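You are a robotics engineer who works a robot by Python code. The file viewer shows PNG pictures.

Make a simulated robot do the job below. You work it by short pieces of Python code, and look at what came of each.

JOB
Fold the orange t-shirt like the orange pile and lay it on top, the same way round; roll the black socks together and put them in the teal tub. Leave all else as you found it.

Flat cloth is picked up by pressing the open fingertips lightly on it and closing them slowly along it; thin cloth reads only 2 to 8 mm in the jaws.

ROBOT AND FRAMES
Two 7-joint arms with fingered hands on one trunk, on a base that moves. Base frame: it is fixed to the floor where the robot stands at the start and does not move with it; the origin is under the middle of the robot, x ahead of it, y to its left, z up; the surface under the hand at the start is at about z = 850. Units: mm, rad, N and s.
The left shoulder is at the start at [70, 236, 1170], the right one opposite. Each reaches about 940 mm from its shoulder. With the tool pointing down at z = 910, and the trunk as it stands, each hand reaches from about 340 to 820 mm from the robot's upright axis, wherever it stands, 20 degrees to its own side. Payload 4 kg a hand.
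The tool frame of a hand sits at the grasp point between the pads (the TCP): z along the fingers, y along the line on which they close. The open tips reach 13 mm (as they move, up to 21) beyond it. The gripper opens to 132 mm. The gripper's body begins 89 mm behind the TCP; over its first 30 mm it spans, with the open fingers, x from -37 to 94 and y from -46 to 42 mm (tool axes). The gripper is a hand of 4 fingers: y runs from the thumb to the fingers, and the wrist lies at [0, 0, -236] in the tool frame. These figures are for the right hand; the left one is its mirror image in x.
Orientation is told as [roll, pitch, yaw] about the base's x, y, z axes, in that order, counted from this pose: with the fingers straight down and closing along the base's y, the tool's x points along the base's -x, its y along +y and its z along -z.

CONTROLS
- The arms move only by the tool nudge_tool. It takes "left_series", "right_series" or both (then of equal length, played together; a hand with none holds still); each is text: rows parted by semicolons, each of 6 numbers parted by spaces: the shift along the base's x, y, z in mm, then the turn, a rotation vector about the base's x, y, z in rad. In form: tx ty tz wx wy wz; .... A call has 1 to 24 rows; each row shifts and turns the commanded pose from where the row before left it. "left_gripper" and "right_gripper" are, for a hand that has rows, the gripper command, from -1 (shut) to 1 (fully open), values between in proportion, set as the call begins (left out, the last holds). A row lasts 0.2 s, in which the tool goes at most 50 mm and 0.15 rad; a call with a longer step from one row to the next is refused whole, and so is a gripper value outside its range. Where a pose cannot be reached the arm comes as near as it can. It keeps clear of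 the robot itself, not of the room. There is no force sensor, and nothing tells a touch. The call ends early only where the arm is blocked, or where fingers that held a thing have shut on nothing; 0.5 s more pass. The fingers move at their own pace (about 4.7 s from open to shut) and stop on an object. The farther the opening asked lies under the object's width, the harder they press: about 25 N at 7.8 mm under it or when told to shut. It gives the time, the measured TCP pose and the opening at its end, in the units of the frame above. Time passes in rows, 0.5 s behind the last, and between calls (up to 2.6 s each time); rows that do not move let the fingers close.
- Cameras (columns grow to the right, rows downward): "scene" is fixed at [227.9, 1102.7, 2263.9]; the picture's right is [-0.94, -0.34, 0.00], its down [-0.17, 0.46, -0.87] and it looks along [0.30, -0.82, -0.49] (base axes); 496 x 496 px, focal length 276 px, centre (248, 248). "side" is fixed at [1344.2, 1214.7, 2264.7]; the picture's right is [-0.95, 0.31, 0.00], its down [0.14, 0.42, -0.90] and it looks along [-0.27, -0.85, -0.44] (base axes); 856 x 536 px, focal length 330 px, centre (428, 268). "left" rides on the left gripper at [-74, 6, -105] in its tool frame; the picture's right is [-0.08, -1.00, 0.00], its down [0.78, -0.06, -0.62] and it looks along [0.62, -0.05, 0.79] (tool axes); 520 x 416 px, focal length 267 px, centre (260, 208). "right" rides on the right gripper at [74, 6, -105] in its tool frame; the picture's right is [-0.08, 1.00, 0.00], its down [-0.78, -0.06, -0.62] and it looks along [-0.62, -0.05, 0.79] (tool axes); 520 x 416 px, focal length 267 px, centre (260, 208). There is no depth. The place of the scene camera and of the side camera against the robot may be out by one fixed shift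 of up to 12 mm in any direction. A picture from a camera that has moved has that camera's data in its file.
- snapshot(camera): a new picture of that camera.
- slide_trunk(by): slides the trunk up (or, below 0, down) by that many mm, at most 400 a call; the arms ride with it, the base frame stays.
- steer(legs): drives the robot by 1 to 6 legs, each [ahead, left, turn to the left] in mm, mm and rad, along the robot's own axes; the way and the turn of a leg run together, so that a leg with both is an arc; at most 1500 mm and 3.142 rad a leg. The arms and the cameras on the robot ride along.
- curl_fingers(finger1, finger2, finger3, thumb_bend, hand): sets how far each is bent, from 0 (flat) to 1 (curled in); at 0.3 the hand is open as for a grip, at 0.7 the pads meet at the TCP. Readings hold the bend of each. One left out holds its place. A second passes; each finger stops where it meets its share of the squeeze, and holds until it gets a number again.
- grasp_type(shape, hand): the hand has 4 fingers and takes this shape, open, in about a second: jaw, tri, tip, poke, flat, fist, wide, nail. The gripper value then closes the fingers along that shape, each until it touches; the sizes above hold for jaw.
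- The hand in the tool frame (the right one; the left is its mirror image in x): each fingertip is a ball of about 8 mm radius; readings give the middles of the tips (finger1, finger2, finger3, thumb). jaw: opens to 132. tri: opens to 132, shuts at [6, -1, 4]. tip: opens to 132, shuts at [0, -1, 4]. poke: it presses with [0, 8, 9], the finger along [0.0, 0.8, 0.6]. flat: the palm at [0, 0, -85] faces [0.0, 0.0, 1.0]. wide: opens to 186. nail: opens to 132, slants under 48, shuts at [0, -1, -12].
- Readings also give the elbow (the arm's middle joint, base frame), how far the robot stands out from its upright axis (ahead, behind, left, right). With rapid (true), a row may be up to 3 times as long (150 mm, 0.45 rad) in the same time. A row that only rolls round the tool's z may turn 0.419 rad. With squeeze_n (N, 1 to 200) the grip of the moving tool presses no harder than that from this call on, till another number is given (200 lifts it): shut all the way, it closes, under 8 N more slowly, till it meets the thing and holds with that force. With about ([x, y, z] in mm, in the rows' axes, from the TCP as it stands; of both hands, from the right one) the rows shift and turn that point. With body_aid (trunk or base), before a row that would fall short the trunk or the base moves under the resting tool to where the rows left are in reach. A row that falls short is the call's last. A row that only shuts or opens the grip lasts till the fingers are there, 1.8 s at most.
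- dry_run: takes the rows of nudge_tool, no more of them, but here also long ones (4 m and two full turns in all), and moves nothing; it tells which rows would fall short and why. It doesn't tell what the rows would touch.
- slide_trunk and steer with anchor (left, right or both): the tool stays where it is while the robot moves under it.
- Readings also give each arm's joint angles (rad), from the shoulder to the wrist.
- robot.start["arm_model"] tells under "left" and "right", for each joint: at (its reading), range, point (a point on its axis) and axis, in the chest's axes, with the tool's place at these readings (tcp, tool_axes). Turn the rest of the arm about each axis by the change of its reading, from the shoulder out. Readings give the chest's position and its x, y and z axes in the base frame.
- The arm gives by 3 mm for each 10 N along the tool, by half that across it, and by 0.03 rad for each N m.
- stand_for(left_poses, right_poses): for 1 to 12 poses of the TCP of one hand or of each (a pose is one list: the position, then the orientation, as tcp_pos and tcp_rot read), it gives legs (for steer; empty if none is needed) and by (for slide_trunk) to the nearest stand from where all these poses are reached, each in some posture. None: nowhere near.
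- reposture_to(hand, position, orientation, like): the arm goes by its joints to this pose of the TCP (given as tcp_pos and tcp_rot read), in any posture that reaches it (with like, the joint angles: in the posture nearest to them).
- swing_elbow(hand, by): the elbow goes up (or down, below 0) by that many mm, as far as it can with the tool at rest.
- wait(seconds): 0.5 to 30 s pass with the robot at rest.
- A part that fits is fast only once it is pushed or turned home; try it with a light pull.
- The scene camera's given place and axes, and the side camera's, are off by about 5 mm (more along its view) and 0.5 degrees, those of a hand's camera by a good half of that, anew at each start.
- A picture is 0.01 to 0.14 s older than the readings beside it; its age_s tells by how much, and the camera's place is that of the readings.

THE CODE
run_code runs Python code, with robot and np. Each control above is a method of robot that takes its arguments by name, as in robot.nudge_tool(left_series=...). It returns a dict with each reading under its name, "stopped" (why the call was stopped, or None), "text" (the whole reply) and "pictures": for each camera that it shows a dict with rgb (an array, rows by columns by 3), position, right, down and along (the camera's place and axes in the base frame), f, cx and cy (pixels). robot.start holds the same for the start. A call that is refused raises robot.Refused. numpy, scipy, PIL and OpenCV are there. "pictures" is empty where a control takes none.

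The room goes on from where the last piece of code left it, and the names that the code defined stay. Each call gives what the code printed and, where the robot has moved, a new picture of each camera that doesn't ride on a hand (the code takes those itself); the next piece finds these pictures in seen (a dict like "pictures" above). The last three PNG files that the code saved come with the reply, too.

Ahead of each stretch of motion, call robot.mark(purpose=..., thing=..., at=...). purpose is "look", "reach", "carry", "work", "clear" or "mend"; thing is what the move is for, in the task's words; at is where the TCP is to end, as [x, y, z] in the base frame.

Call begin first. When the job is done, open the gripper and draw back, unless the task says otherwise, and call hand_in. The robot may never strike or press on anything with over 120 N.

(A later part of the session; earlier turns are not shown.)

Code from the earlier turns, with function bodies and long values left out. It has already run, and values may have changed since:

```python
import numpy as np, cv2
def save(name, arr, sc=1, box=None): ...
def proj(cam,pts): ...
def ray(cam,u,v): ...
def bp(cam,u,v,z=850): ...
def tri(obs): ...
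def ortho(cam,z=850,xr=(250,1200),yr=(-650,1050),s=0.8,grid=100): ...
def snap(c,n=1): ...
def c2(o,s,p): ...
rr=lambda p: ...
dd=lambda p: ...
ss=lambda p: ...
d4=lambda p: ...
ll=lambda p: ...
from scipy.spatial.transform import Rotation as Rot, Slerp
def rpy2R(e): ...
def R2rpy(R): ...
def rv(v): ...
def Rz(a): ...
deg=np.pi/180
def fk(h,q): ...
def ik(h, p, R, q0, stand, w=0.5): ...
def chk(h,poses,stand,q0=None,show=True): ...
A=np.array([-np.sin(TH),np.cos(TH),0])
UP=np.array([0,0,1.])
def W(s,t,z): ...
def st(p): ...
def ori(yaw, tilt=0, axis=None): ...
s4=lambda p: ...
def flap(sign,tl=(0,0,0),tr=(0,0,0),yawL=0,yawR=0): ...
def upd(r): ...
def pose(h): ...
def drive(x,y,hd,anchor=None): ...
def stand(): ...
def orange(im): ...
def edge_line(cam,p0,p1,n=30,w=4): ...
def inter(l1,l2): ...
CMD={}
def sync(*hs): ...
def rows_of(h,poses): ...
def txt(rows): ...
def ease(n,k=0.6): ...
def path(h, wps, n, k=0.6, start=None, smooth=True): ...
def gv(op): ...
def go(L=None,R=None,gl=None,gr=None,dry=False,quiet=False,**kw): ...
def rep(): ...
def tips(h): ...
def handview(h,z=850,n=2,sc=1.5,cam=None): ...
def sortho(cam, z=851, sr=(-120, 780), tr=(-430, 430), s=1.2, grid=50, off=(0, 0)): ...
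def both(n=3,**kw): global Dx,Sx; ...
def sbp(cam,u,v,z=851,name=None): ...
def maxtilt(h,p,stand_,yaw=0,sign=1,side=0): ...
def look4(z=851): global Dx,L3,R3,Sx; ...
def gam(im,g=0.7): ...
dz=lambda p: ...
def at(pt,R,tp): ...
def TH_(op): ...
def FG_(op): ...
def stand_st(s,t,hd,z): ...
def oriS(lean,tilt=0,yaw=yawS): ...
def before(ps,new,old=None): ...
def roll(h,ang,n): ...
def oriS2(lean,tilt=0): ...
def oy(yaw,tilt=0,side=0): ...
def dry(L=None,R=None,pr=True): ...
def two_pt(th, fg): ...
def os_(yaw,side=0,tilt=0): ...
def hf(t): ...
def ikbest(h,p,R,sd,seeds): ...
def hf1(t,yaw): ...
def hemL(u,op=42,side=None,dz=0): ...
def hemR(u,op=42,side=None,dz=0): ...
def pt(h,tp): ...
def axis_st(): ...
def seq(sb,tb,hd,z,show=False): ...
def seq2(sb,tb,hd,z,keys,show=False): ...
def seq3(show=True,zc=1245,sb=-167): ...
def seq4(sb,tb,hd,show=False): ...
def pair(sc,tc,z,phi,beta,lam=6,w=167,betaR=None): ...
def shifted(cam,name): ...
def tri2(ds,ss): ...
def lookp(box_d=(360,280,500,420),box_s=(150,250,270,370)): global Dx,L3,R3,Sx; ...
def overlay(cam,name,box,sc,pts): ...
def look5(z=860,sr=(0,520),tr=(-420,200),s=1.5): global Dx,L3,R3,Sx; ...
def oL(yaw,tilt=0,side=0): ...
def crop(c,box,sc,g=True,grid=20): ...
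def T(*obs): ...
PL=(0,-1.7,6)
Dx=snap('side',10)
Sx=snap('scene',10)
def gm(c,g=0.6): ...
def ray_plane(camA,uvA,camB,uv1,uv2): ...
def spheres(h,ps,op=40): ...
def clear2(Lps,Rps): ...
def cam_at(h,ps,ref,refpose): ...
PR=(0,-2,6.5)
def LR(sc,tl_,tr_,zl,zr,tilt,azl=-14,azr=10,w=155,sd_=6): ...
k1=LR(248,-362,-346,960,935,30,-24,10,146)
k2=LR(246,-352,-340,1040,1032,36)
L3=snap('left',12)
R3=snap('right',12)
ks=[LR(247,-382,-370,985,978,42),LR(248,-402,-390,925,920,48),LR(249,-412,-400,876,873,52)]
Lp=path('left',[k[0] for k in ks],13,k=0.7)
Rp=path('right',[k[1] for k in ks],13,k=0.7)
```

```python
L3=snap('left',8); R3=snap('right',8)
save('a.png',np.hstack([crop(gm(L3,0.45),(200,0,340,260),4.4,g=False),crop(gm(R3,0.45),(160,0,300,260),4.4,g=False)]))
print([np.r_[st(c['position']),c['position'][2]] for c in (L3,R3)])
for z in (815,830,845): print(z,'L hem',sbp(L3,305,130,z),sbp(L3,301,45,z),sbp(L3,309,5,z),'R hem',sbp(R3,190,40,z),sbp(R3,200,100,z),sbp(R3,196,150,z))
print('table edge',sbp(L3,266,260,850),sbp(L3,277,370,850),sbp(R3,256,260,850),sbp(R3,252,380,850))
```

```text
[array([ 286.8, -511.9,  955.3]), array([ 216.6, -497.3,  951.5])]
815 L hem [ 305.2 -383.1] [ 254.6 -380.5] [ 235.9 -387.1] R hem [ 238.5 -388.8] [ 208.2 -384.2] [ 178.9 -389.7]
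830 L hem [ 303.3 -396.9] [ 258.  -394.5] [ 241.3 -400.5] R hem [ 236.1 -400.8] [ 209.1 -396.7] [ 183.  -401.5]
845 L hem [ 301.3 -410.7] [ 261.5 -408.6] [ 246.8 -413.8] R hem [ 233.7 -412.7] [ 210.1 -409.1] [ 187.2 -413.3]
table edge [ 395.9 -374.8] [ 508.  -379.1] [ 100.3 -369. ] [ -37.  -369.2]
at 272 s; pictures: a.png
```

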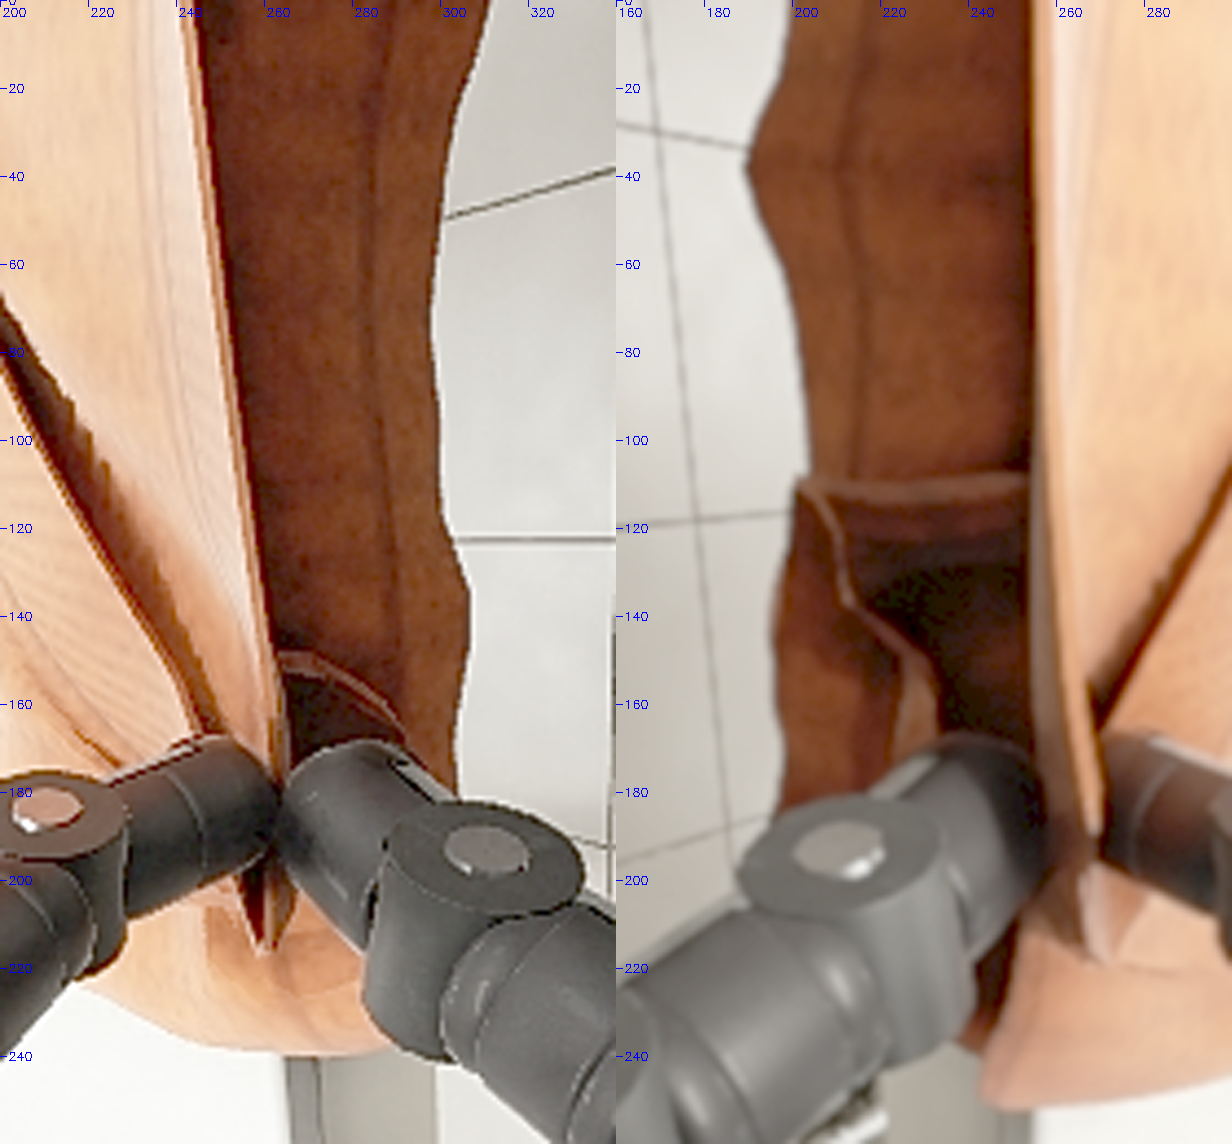

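```python
robot.mark(purpose='reach',thing='folded orange t-shirt (collar end, all layers, at the table edge)',at=[float(v) for v in W(335,-378,858)])
def ends(h): p,R=CMD[h]; return p+R@np.array(TH_(0))
RL_=Rz(-12*deg)@oy(-90,-75); RR_=Rz(12*deg)@oy(-90,-75)
def thumb_path(h,pts,Rend,ops,n):
    from scipy.interpolate import PchipInterpolator
    P=np.array([ends(h)]+[W(*p) for p in pts]); d=np.r_[0,np.cumsum(np.linalg.norm(np.diff(P,axis=0),axis=1))]; f=PchipInterpolator(d/d[-1],P)
    Rs=Slerp([0,1],Rot.from_matrix([CMD[h][1],Rend]))
    return [at(f(u),Rs(u).as_matrix(),TH_(o)) for u,o in zip(ease(n,0.5),ops)]
n=13; ops=[min(72,5.6*k) for k in range(1,n+1)]
Lp=thumb_path('left',[(332,-428,848),(340,-434,818),(341,-418,797)],RL_,ops,n)
Rp=thumb_path('right',[(167,-418,846),(156,-430,818),(153,-418,797)],RR_,ops,n)
print([int(clear2(a,b)) for a,b in zip(Lp,Rp)])
chk('left',Lp[3::3],stand())
if dry(Lp,Rp):
    go(Lp,Rp,72,72)
    for h in('left','right'): print(h,[np.r_[st(p),p[2]] for p in tips(h)])
    look5(z=865,tr=(-480,100))
```

```text
[27, 27, 27, 27, 28, 31, 35, 38, 39, 39, 38, 38, 37]
left [321. 348. 871.] err 0.0 0.000 1.35 0.73 -2.38 2.23 0.79 -1.07 1.24
left [316. 354. 856.] err 0.0 0.000 1.12 0.65 -2.36 2.13 1.32 -0.97 0.77
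left [318. 357. 845.] err 0.0 0.000 0.91 0.64 -2.21 2.03 1.44 -0.81 0.59
left [329. 358. 842.] err 0.0 0.000 0.82 0.63 -2.12 1.95 1.44 -0.73 0.57
['every row is in reach']
left [329.5 357.4 841.6] st [ 338.8 -410.2] err [ 0.1 -0.5 -0.4] rot err 0.002 open 71.6 bend [0.01, 0.48, 0.05, 0.48] tips [[-23.5, 102.9, -12.4], [-0.5, 44.1, 5.2], [23.5, 98.5, -8.0], [-0.2, -44.6, 3.5]] q [0.766, 0.661, -2.037, 1.963, 1.389, -0.698, 0.548]
right [339.4 172.7 841. ] st [ 153.9 -410.7] err [-0.3 -0.8 -1. ] rot err 0.002 open 71.7 bend [0.01, 0.48, 0.01, 0.48] tips [[22.1, 103.2, -12.9], [-0.6, 43.8, 5.5], [-22.7, 102.5, -13.3], [-0.3, -44.7, 3.6]] q [-0.426, 0.037, -0.342, 2.042, 0.147, -0.304, -0.12]
t 275.1 chest z 1244.0
left [array([ 312.8, -400.9,  944.2]), array([ 335. , -394.3,  882.9]), array([ 358.2, -388.2,  938.8]), array([ 340.3, -418.2,  797.6])]
right [array([ 178.6, -401.3,  944. ]), array([ 156.8, -394.3,  881.9]), array([ 134.7, -392.6,  943.5]), array([ 151.8, -418.5,  796.9])]
at 275 s; pictures: scene, side, a.png, b.png
```

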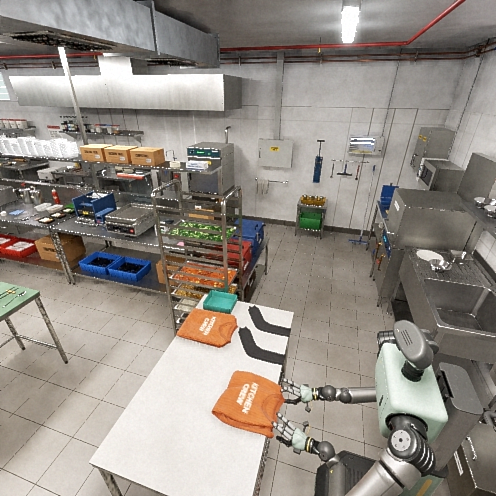

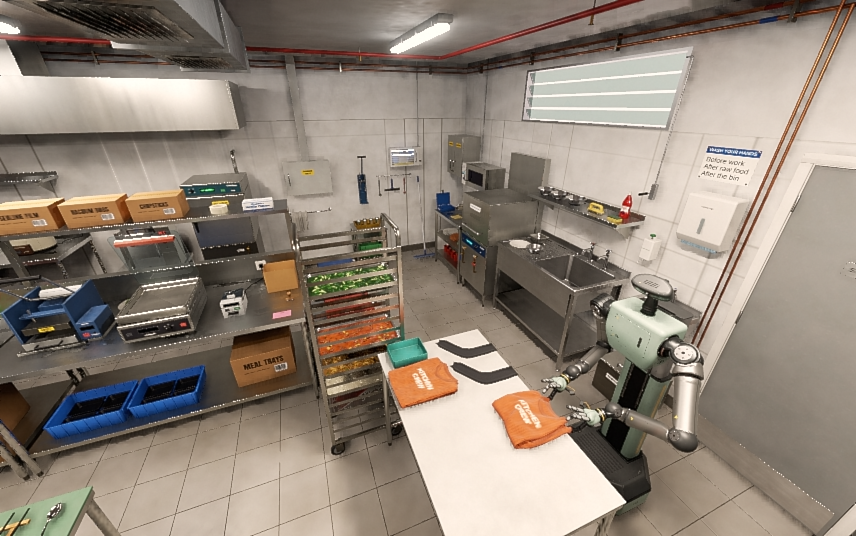

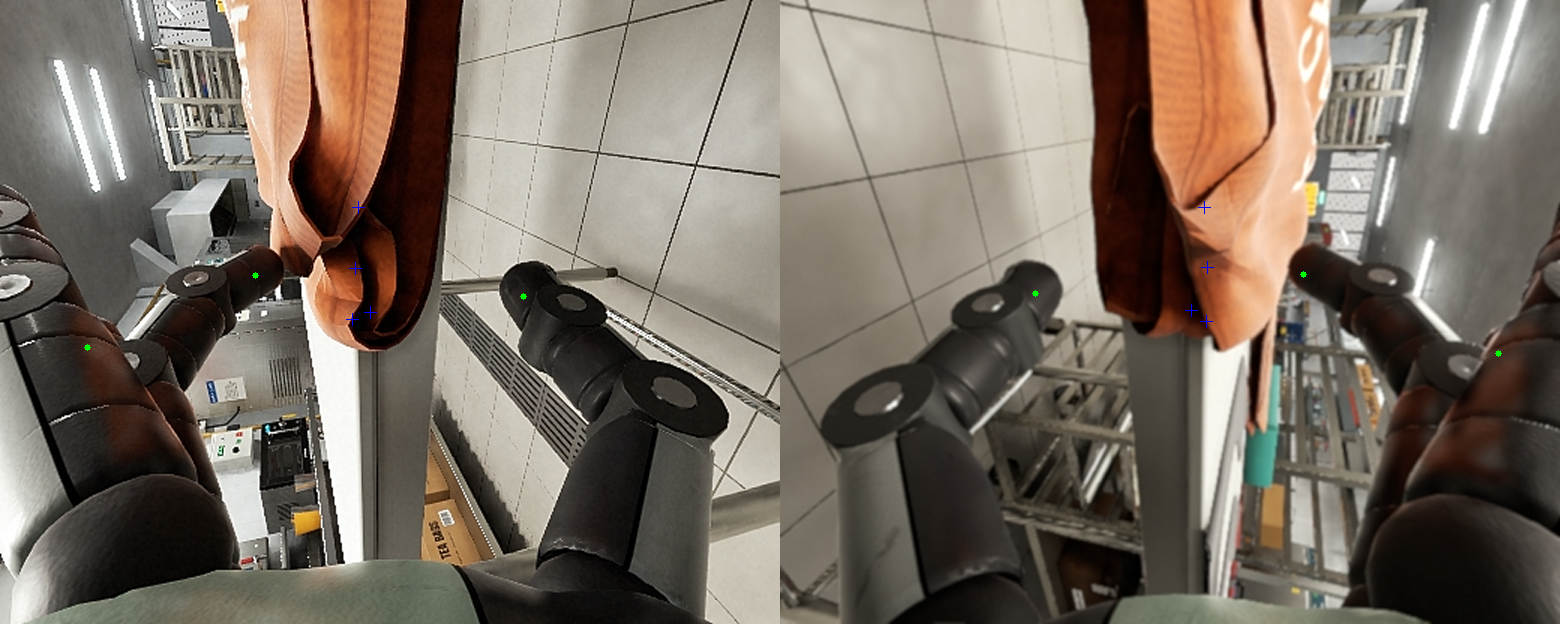

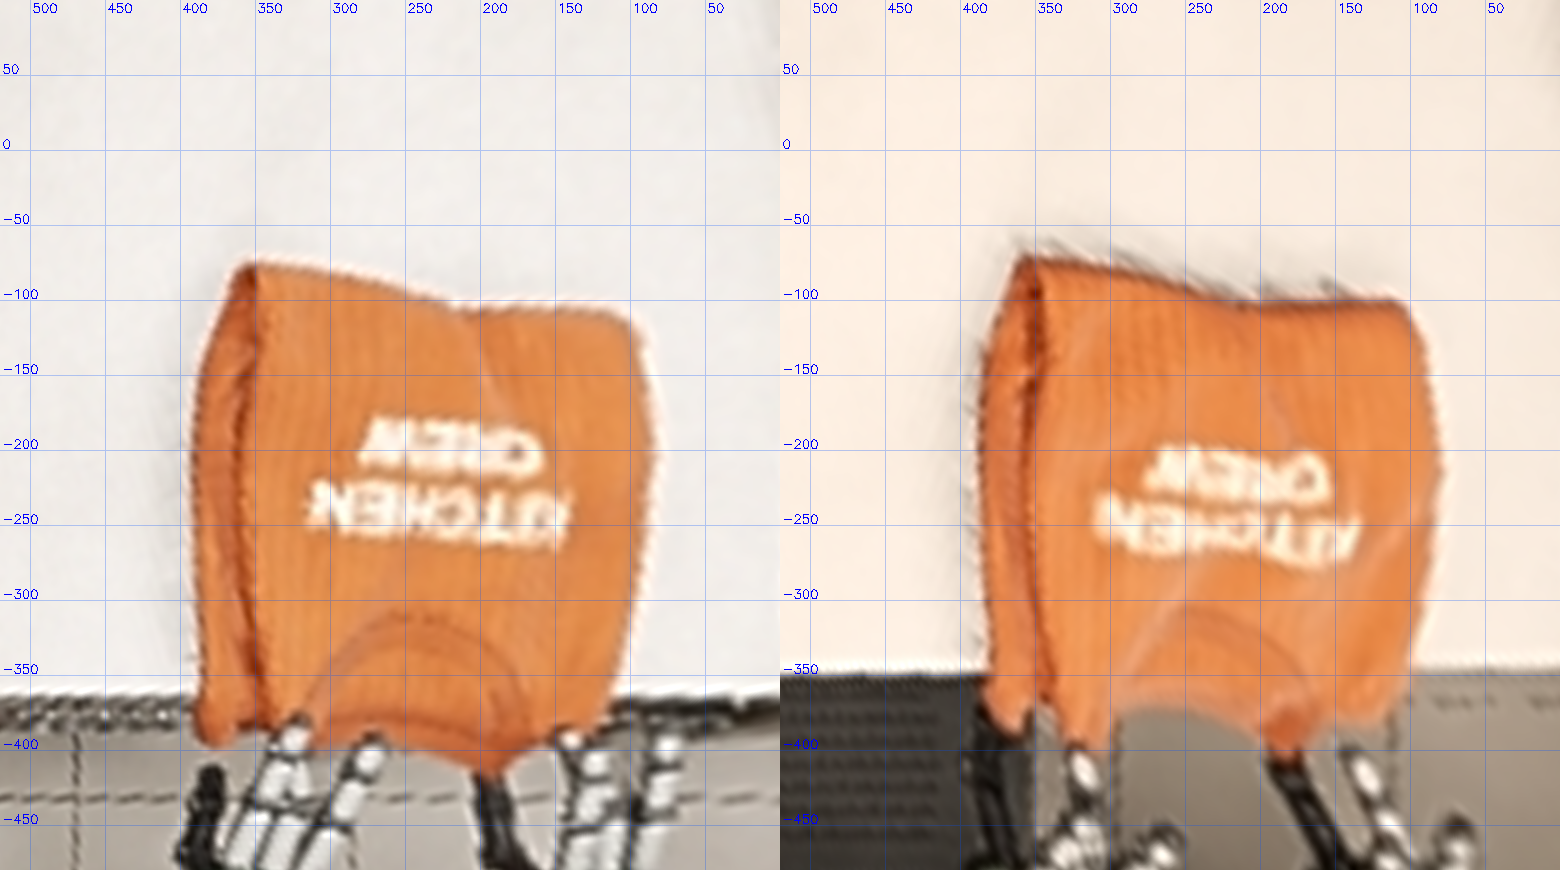

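```python
L3=snap('left',4); R3=snap('right',4)
pL,pR=LR(249,-411.4,-399.2,875.5,872.6,52)
Lo=cam_at('left',pL,L3,pose('left')); Ro=cam_at('right',pR,R3,pose('right'))
save('a.png',np.hstack([crop(gm(L3,0.55),(160,60,380,330),4,g=False),crop(gm(R3,0.55),(150,60,370,330),4,g=False)]))
print('table top edge L',ray_plane(L3,(241,270),Lo,(266,260),(277,370)),' R',ray_plane(R3,(284,260),Ro,(256,260),(252,380)))
print('apron low L',ray_plane(L3,(288,270),Lo,(300,260),(302,370)),' R',ray_plane(R3,(232,260),Ro,(224,260),(227,380)))
print('hem L',ray_plane(L3,(296,140),Lo,(304,140),(301,180)),' R',ray_plane(R3,(210,150),Ro,(196,150),(199,180)))
print([np.r_[st(c['position']),c['position'][2]] for c in (L3,R3)])
```

```text
table top edge L [ 419.1 -366.1  842.5]  R [  79.4 -362.3  844.9]
apron low L [ 427.8 -365.   803.4]  R [  62.2 -351.2  797.5]
hem L [ 319.6 -379.3  812. ]  R [ 164.9 -377.6  800.7]
[array([ 286.3, -523.3,  874.5]), array([ 204.9, -523.6,  873.8])]
at 275 s; pictures: a.png
```

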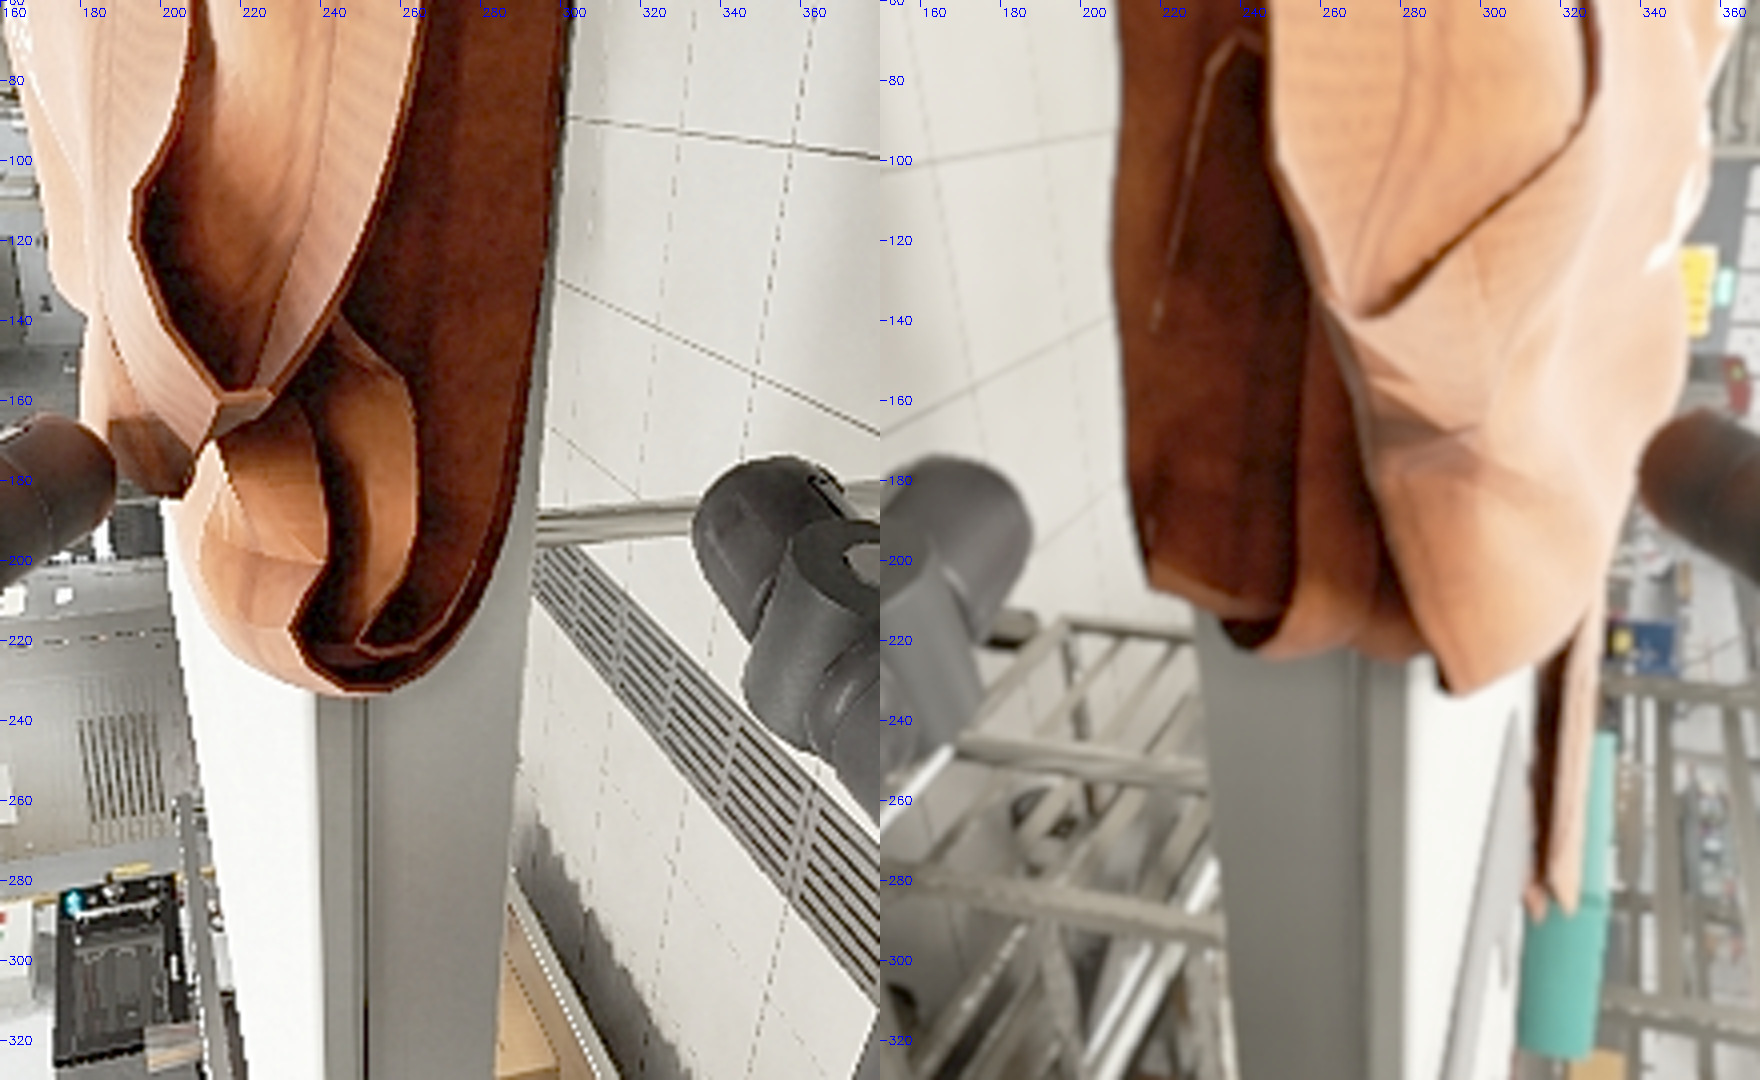

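```python
def thumb_now(h,op): p,R=CMD[h]; return p+R@np.array(TH_(op))
tl0,tr0=thumb_now('left',72),thumb_now('right',72)
tl1,tr1=W(329,-375,797),W(160,-373.5,788)
n=6; us=ease(n,0.7); ops=[min(88,72+5.6*k) for k in range(1,n+1)]
Lp=[at(tl0+(tl1-tl0)*u,RL_,TH_(o)) for u,o in zip(us,ops)]
Rp=[at(tr0+(tr1-tr0)*u*np.array([1,1,0])+(tr1-tr0)*min(1,2*u)*UP,RR_,TH_(o)) for u,o in zip(us,ops)]
print([int(clear2(a,b)) for a,b in zip(Lp,Rp)])
if dry(Lp,Rp):
    go(Lp,Rp,88,88)
    for h in('left','right'): print(h,[np.r_[st(p),p[2]] for p in tips(h)])
    L3,a=handview('left'); R3,b=handview('right'); save('a.png',np.hstack([a,b]))
    save('b.png',np.hstack([crop(gm(L3,0.55),(160,60,440,330),3.2,g=False),crop(gm(R3,0.55),(100,60,380,330),3.2,g=False)]))
```

```text
[35, 31, 27, 23, 20, 18]
['every row is in reach']
left [375.  348.4 849.4] st [ 327.3 -365.3] err [-0.1  0.4 -0.3] rot err 0.003 open 87.2 bend [0.01, 0.43, 0.03, 0.44] tips [[-23.5, 102.9, -12.4], [-0.2, 51.5, 4.7], [23.3, 99.3, -9.0], [0.8, -53.2, 4.1]] q [0.738, 0.663, -1.855, 1.899, 1.169, -0.717, 0.635]
right [386.2 183.3 840. ] st [ 161.8 -363.3] err [ 0.4 -0.2 -0.7] rot err 0.003 open 85.2 bend [0.01, 0.43, 0.01, 0.45] tips [[22.1, 103.2, -12.9], [0.0, 51.7, 4.6], [-22.7, 102.5, -13.3], [0.9, -52.9, 4.0]] q [-0.291, 0.003, -0.332, 1.936, 0.136, -0.335, -0.108]
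t 276.8 chest z 1244.5
left [array([ 301.3, -356.1,  952. ]), array([ 323.4, -348. ,  898. ]), array([ 346.6, -344.1,  947.7]), array([ 330.1, -374.6,  796.9])]
right [array([ 186.7, -354. ,  943. ]), array([ 165.7, -345.9,  888.7]), array([ 142.8, -345.3,  942.5]), array([ 160.5, -373.1,  787.9])]
at 277 s; pictures: scene, side, a.png, b.png
```

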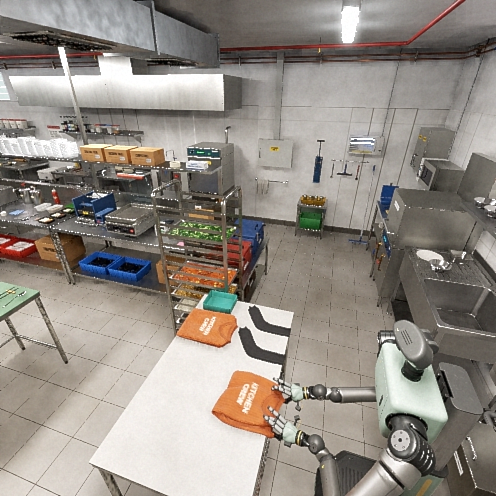

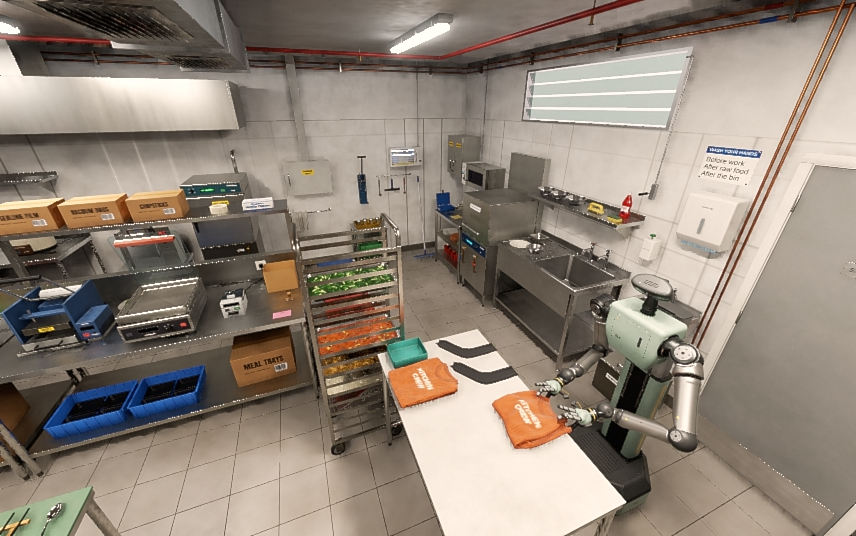

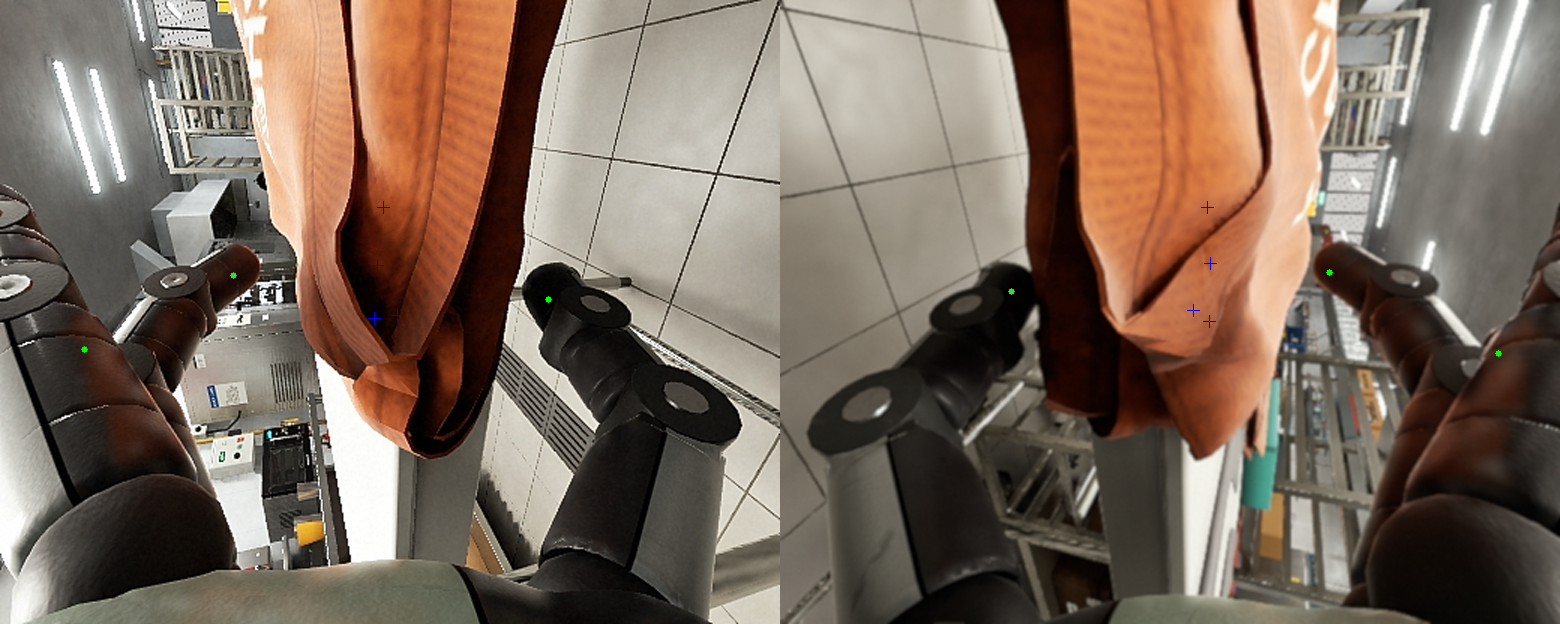

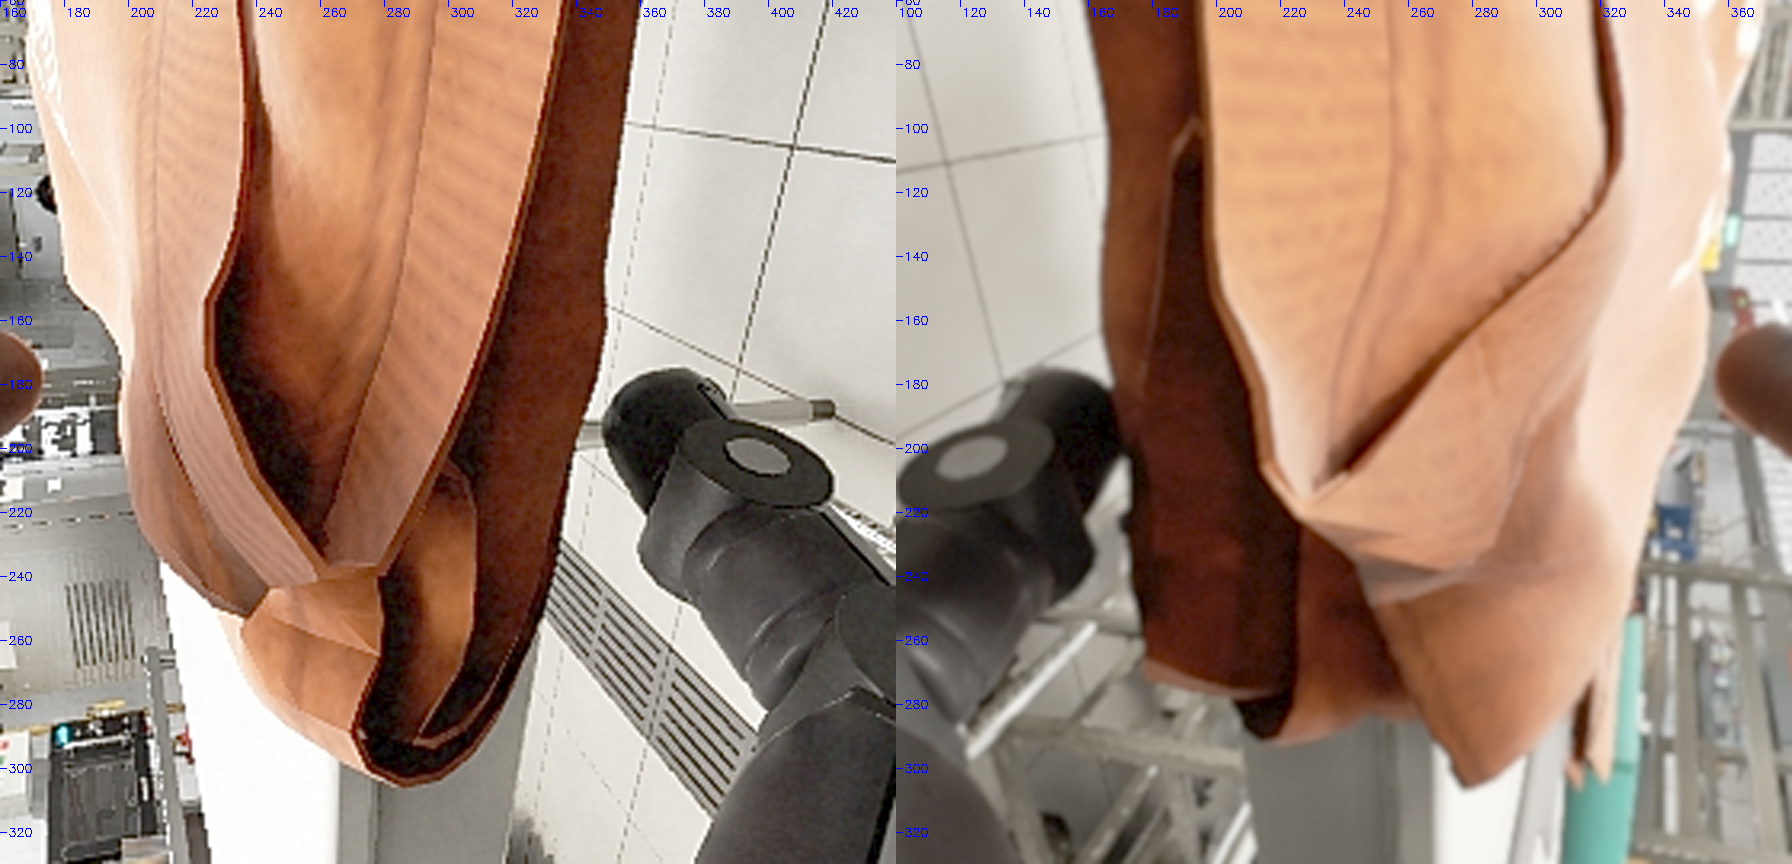

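```python
tl0,tr0=thumb_now('left',88),thumb_now('right',88)
tl1,tr1=W(327,-377,846),W(161,-375.5,845)
n=17; ops=[max(6,87-5.6*k) for k in range(1,n+1)]; us=[min(1,(87-o)/76) for o in ops]
Lp=[at(tl0+(tl1-tl0)*u,RL_,TH_(o)) for u,o in zip(us,ops)]; Rp=[at(tr0+(tr1-tr0)*u,RR_,TH_(o)) for u,o in zip(us,ops)]
print([int(clear2(a,b)) for a,b in zip(Lp,Rp)])
if dry(Lp,Rp):
    go(Lp,Rp,0,0,squeeze_n=20)
    for h in('left','right'): print(h,[np.r_[st(p),p[2]] for p in tips(h)])
    L3,a=handview('left'); R3,b=handview('right'); save('a.png',np.hstack([a,b]))
    save('b.png',np.hstack([crop(gm(L3,0.55),(160,60,400,330),3.5,g=False),crop(gm(R3,0.55),(130,60,370,330),3.5,g=False)]))
```

```text
[18, 18, 18, 18, 18, 18, 18, 18, 18, 18, 18, 18, 18, 18, 19, 19, 19]
['every row is in reach']
left [362.7 347.9 859.6] st [ 327.5 -377.6] err [-0.   0.4  0.5] rot err 0.005 open 0.0 bend [0.05, 0.69, 0.05, 0.68] tips [[-22.9, 99.0, -8.8], [0.1, 8.4, 6.7], [23.3, 99.3, -9.0], [-0.1, -13.4, 3.6]] q [0.723, 0.675, -1.854, 1.953, 1.216, -0.717, 0.569]
right [373.  181.7 857.7] st [ 161.  -376.6] err [-0.5  0.1 -0.4] rot err 0.002 open 0.0 bend [0.05, 0.7, 0.05, 0.69] tips [[23.0, 98.7, -8.6], [0.7, 7.5, 6.3], [-23.1, 98.9, -9.1], [0.5, -14.5, 4.6]] q [-0.328, 0.007, -0.34, 2.012, 0.148, -0.374, -0.126]
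t 280.7 chest z 1244.6
left [array([ 301.6, -366.1,  957.6]), array([ 325.8, -369.2,  866. ]), array([ 346.9, -356.6,  957.9]), array([ 327.4, -377.6,  845.7])]
right [array([ 187.2, -364.5,  955.2]), array([ 163.3, -368.9,  863.3]), array([ 142.1, -355.4,  955.6]), array([ 161.6, -376. ,  842.5])]
at 281 s; pictures: scene, side, a.png, b.png
```

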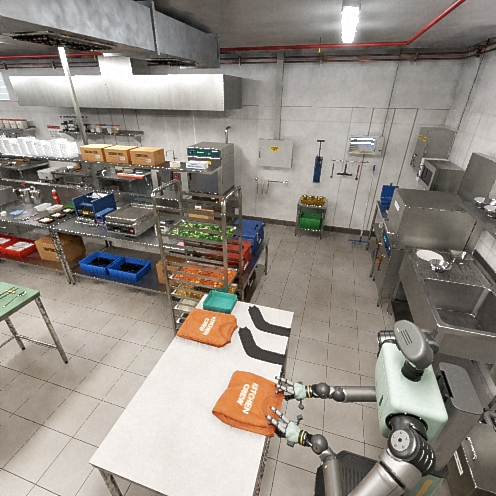

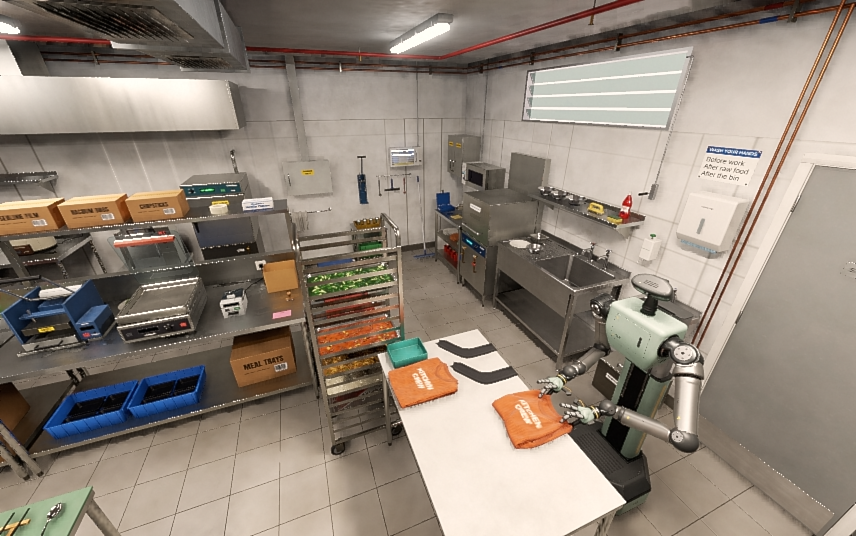

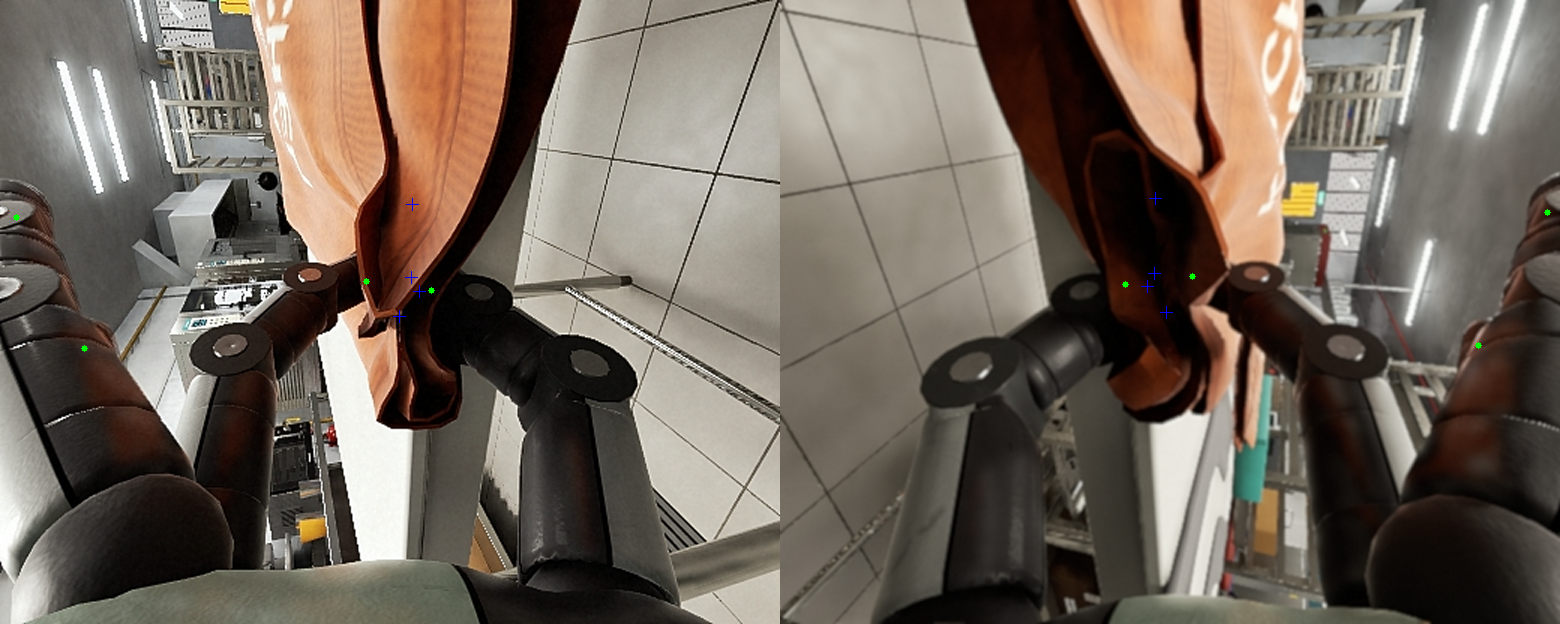

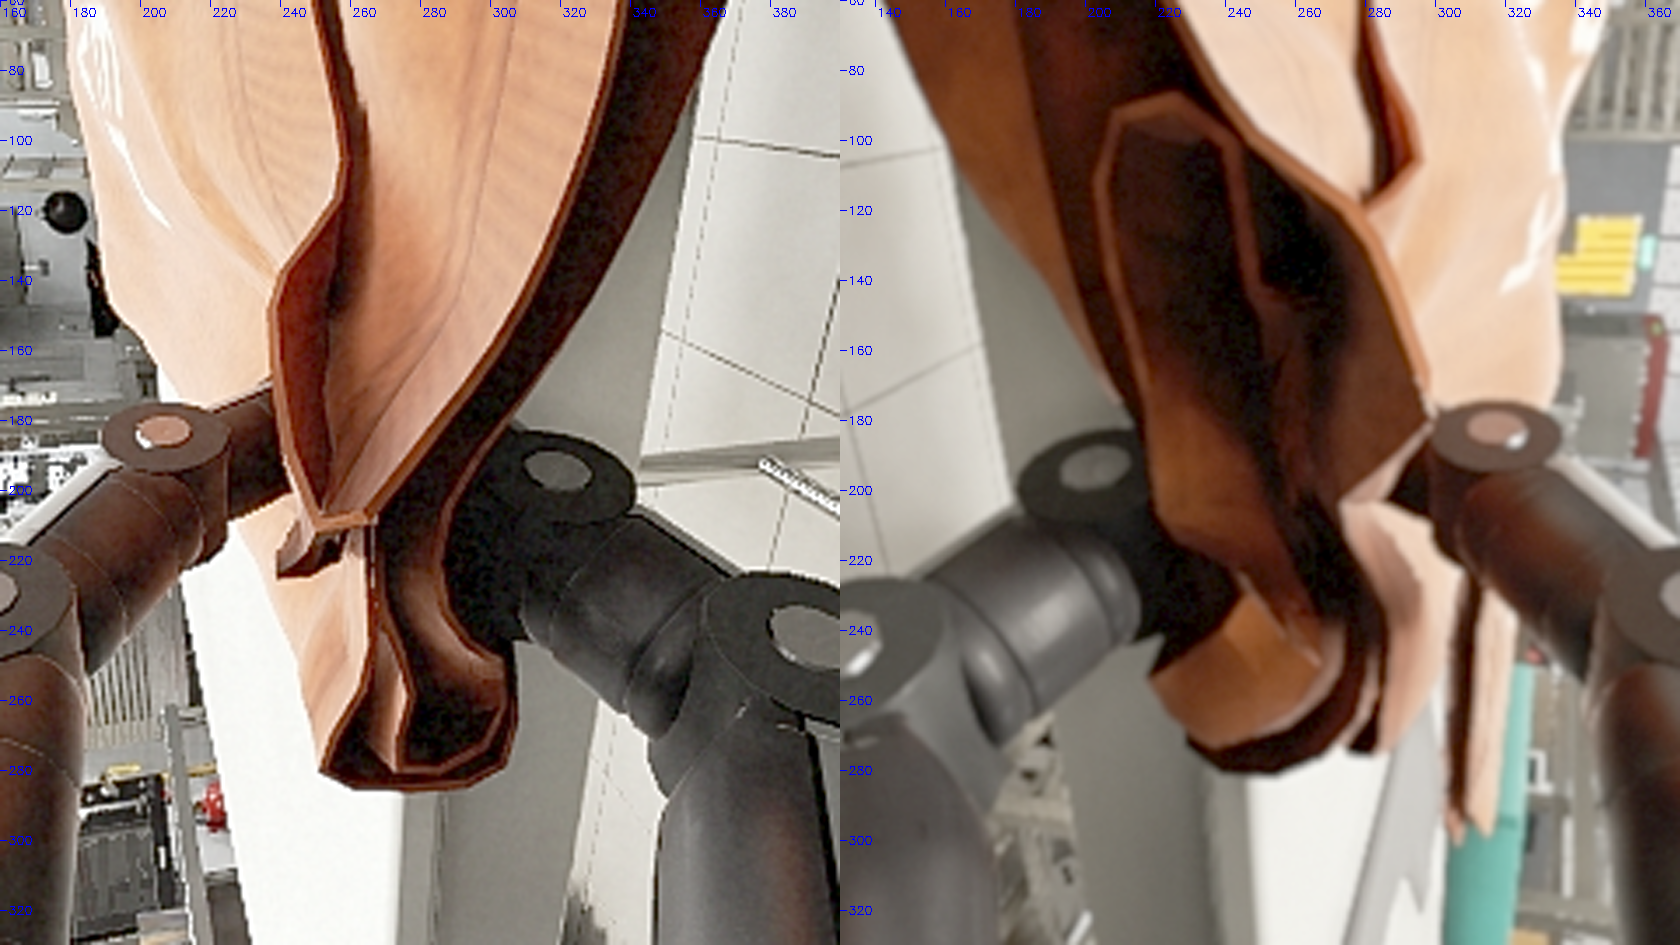

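```python
PL=(0,-2.5,5.1); PR=(0.6,-3.5,5.4); print(pt('left',PL),pt('right',PR))
robot.mark(purpose='carry',thing='folded orange t-shirt (onto the orange pile)',at=[float(v) for v in W(-85,45,895)])
def P2(sc,t,z,tilt,az=12,w=164.5,yaw=0):
    c=W(sc,t,z); Q=Rz(yaw*deg)
    return at(c+Q@A*w/2,Q@Rz(-az*deg)@oy(-90,-tilt),PL),at(c-Q@A*w/2,Q@Rz(az*deg)@oy(-90,-tilt),PR)
ks=[P2(244.5,-366,900,72),P2(244.5,-325,1000,66,14),P2(244.5,-255,1110,62,15),P2(244.5,-185,1225,60,15)]
Lp=path('left',[k[0] for k in ks],17,k=0.7); Rp=path('right',[k[1] for k in ks],17,k=0.7)
print([int(clear2(a,b)) for a,b in zip(Lp,Rp)])
if dry(Lp,Rp):
    go(Lp,Rp); print(pt('left',PL),pt('right',PR)); lookp((460,320,600,460),(195,295,315,415))
```

```text
[ 326.6 -373.4  855.9] [ 162.4 -372.5  852.9]
[19, 18, 18, 20, 21, 23, 24, 25, 25, 26, 26, 26, 25, 25, 25, 25, 25]
['every row is in reach']
left [ 551.8  360.1 1229.5] st [ 329.1 -188.1] err [-0.1  1.5 -0.2] rot err 0.002 open 0.0 bend [0.27, 0.69, 0.18, 0.68] tips [[-23.0, 77.9, 4.4], [0.1, 8.4, 6.7], [23.1, 84.1, 1.7], [-0.4, -12.4, 3.3]] q [1.515, 0.536, -0.953, 1.663, -1.307, -0.71, 2.086]
right [ 561.4  192.8 1230.2] st [ 161.5 -187.9] err [-0.2  0.6 -0.5] rot err 0.004 open 0.0 bend [0.18, 0.7, 0.27, 0.69] tips [[23.1, 84.1, 1.9], [0.7, 7.5, 6.3], [-23.2, 78.6, 3.3], [0.5, -14.5, 4.6]] q [0.878, -0.18, -0.206, 1.77, 0.354, -1.611, -0.311]
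t 284.9 chest z 1244.6
[ 328.3 -185.1 1224.8] [ 162.9 -185.2 1224.5]
at 285 s; pictures: scene, side, a.png, b.png
```

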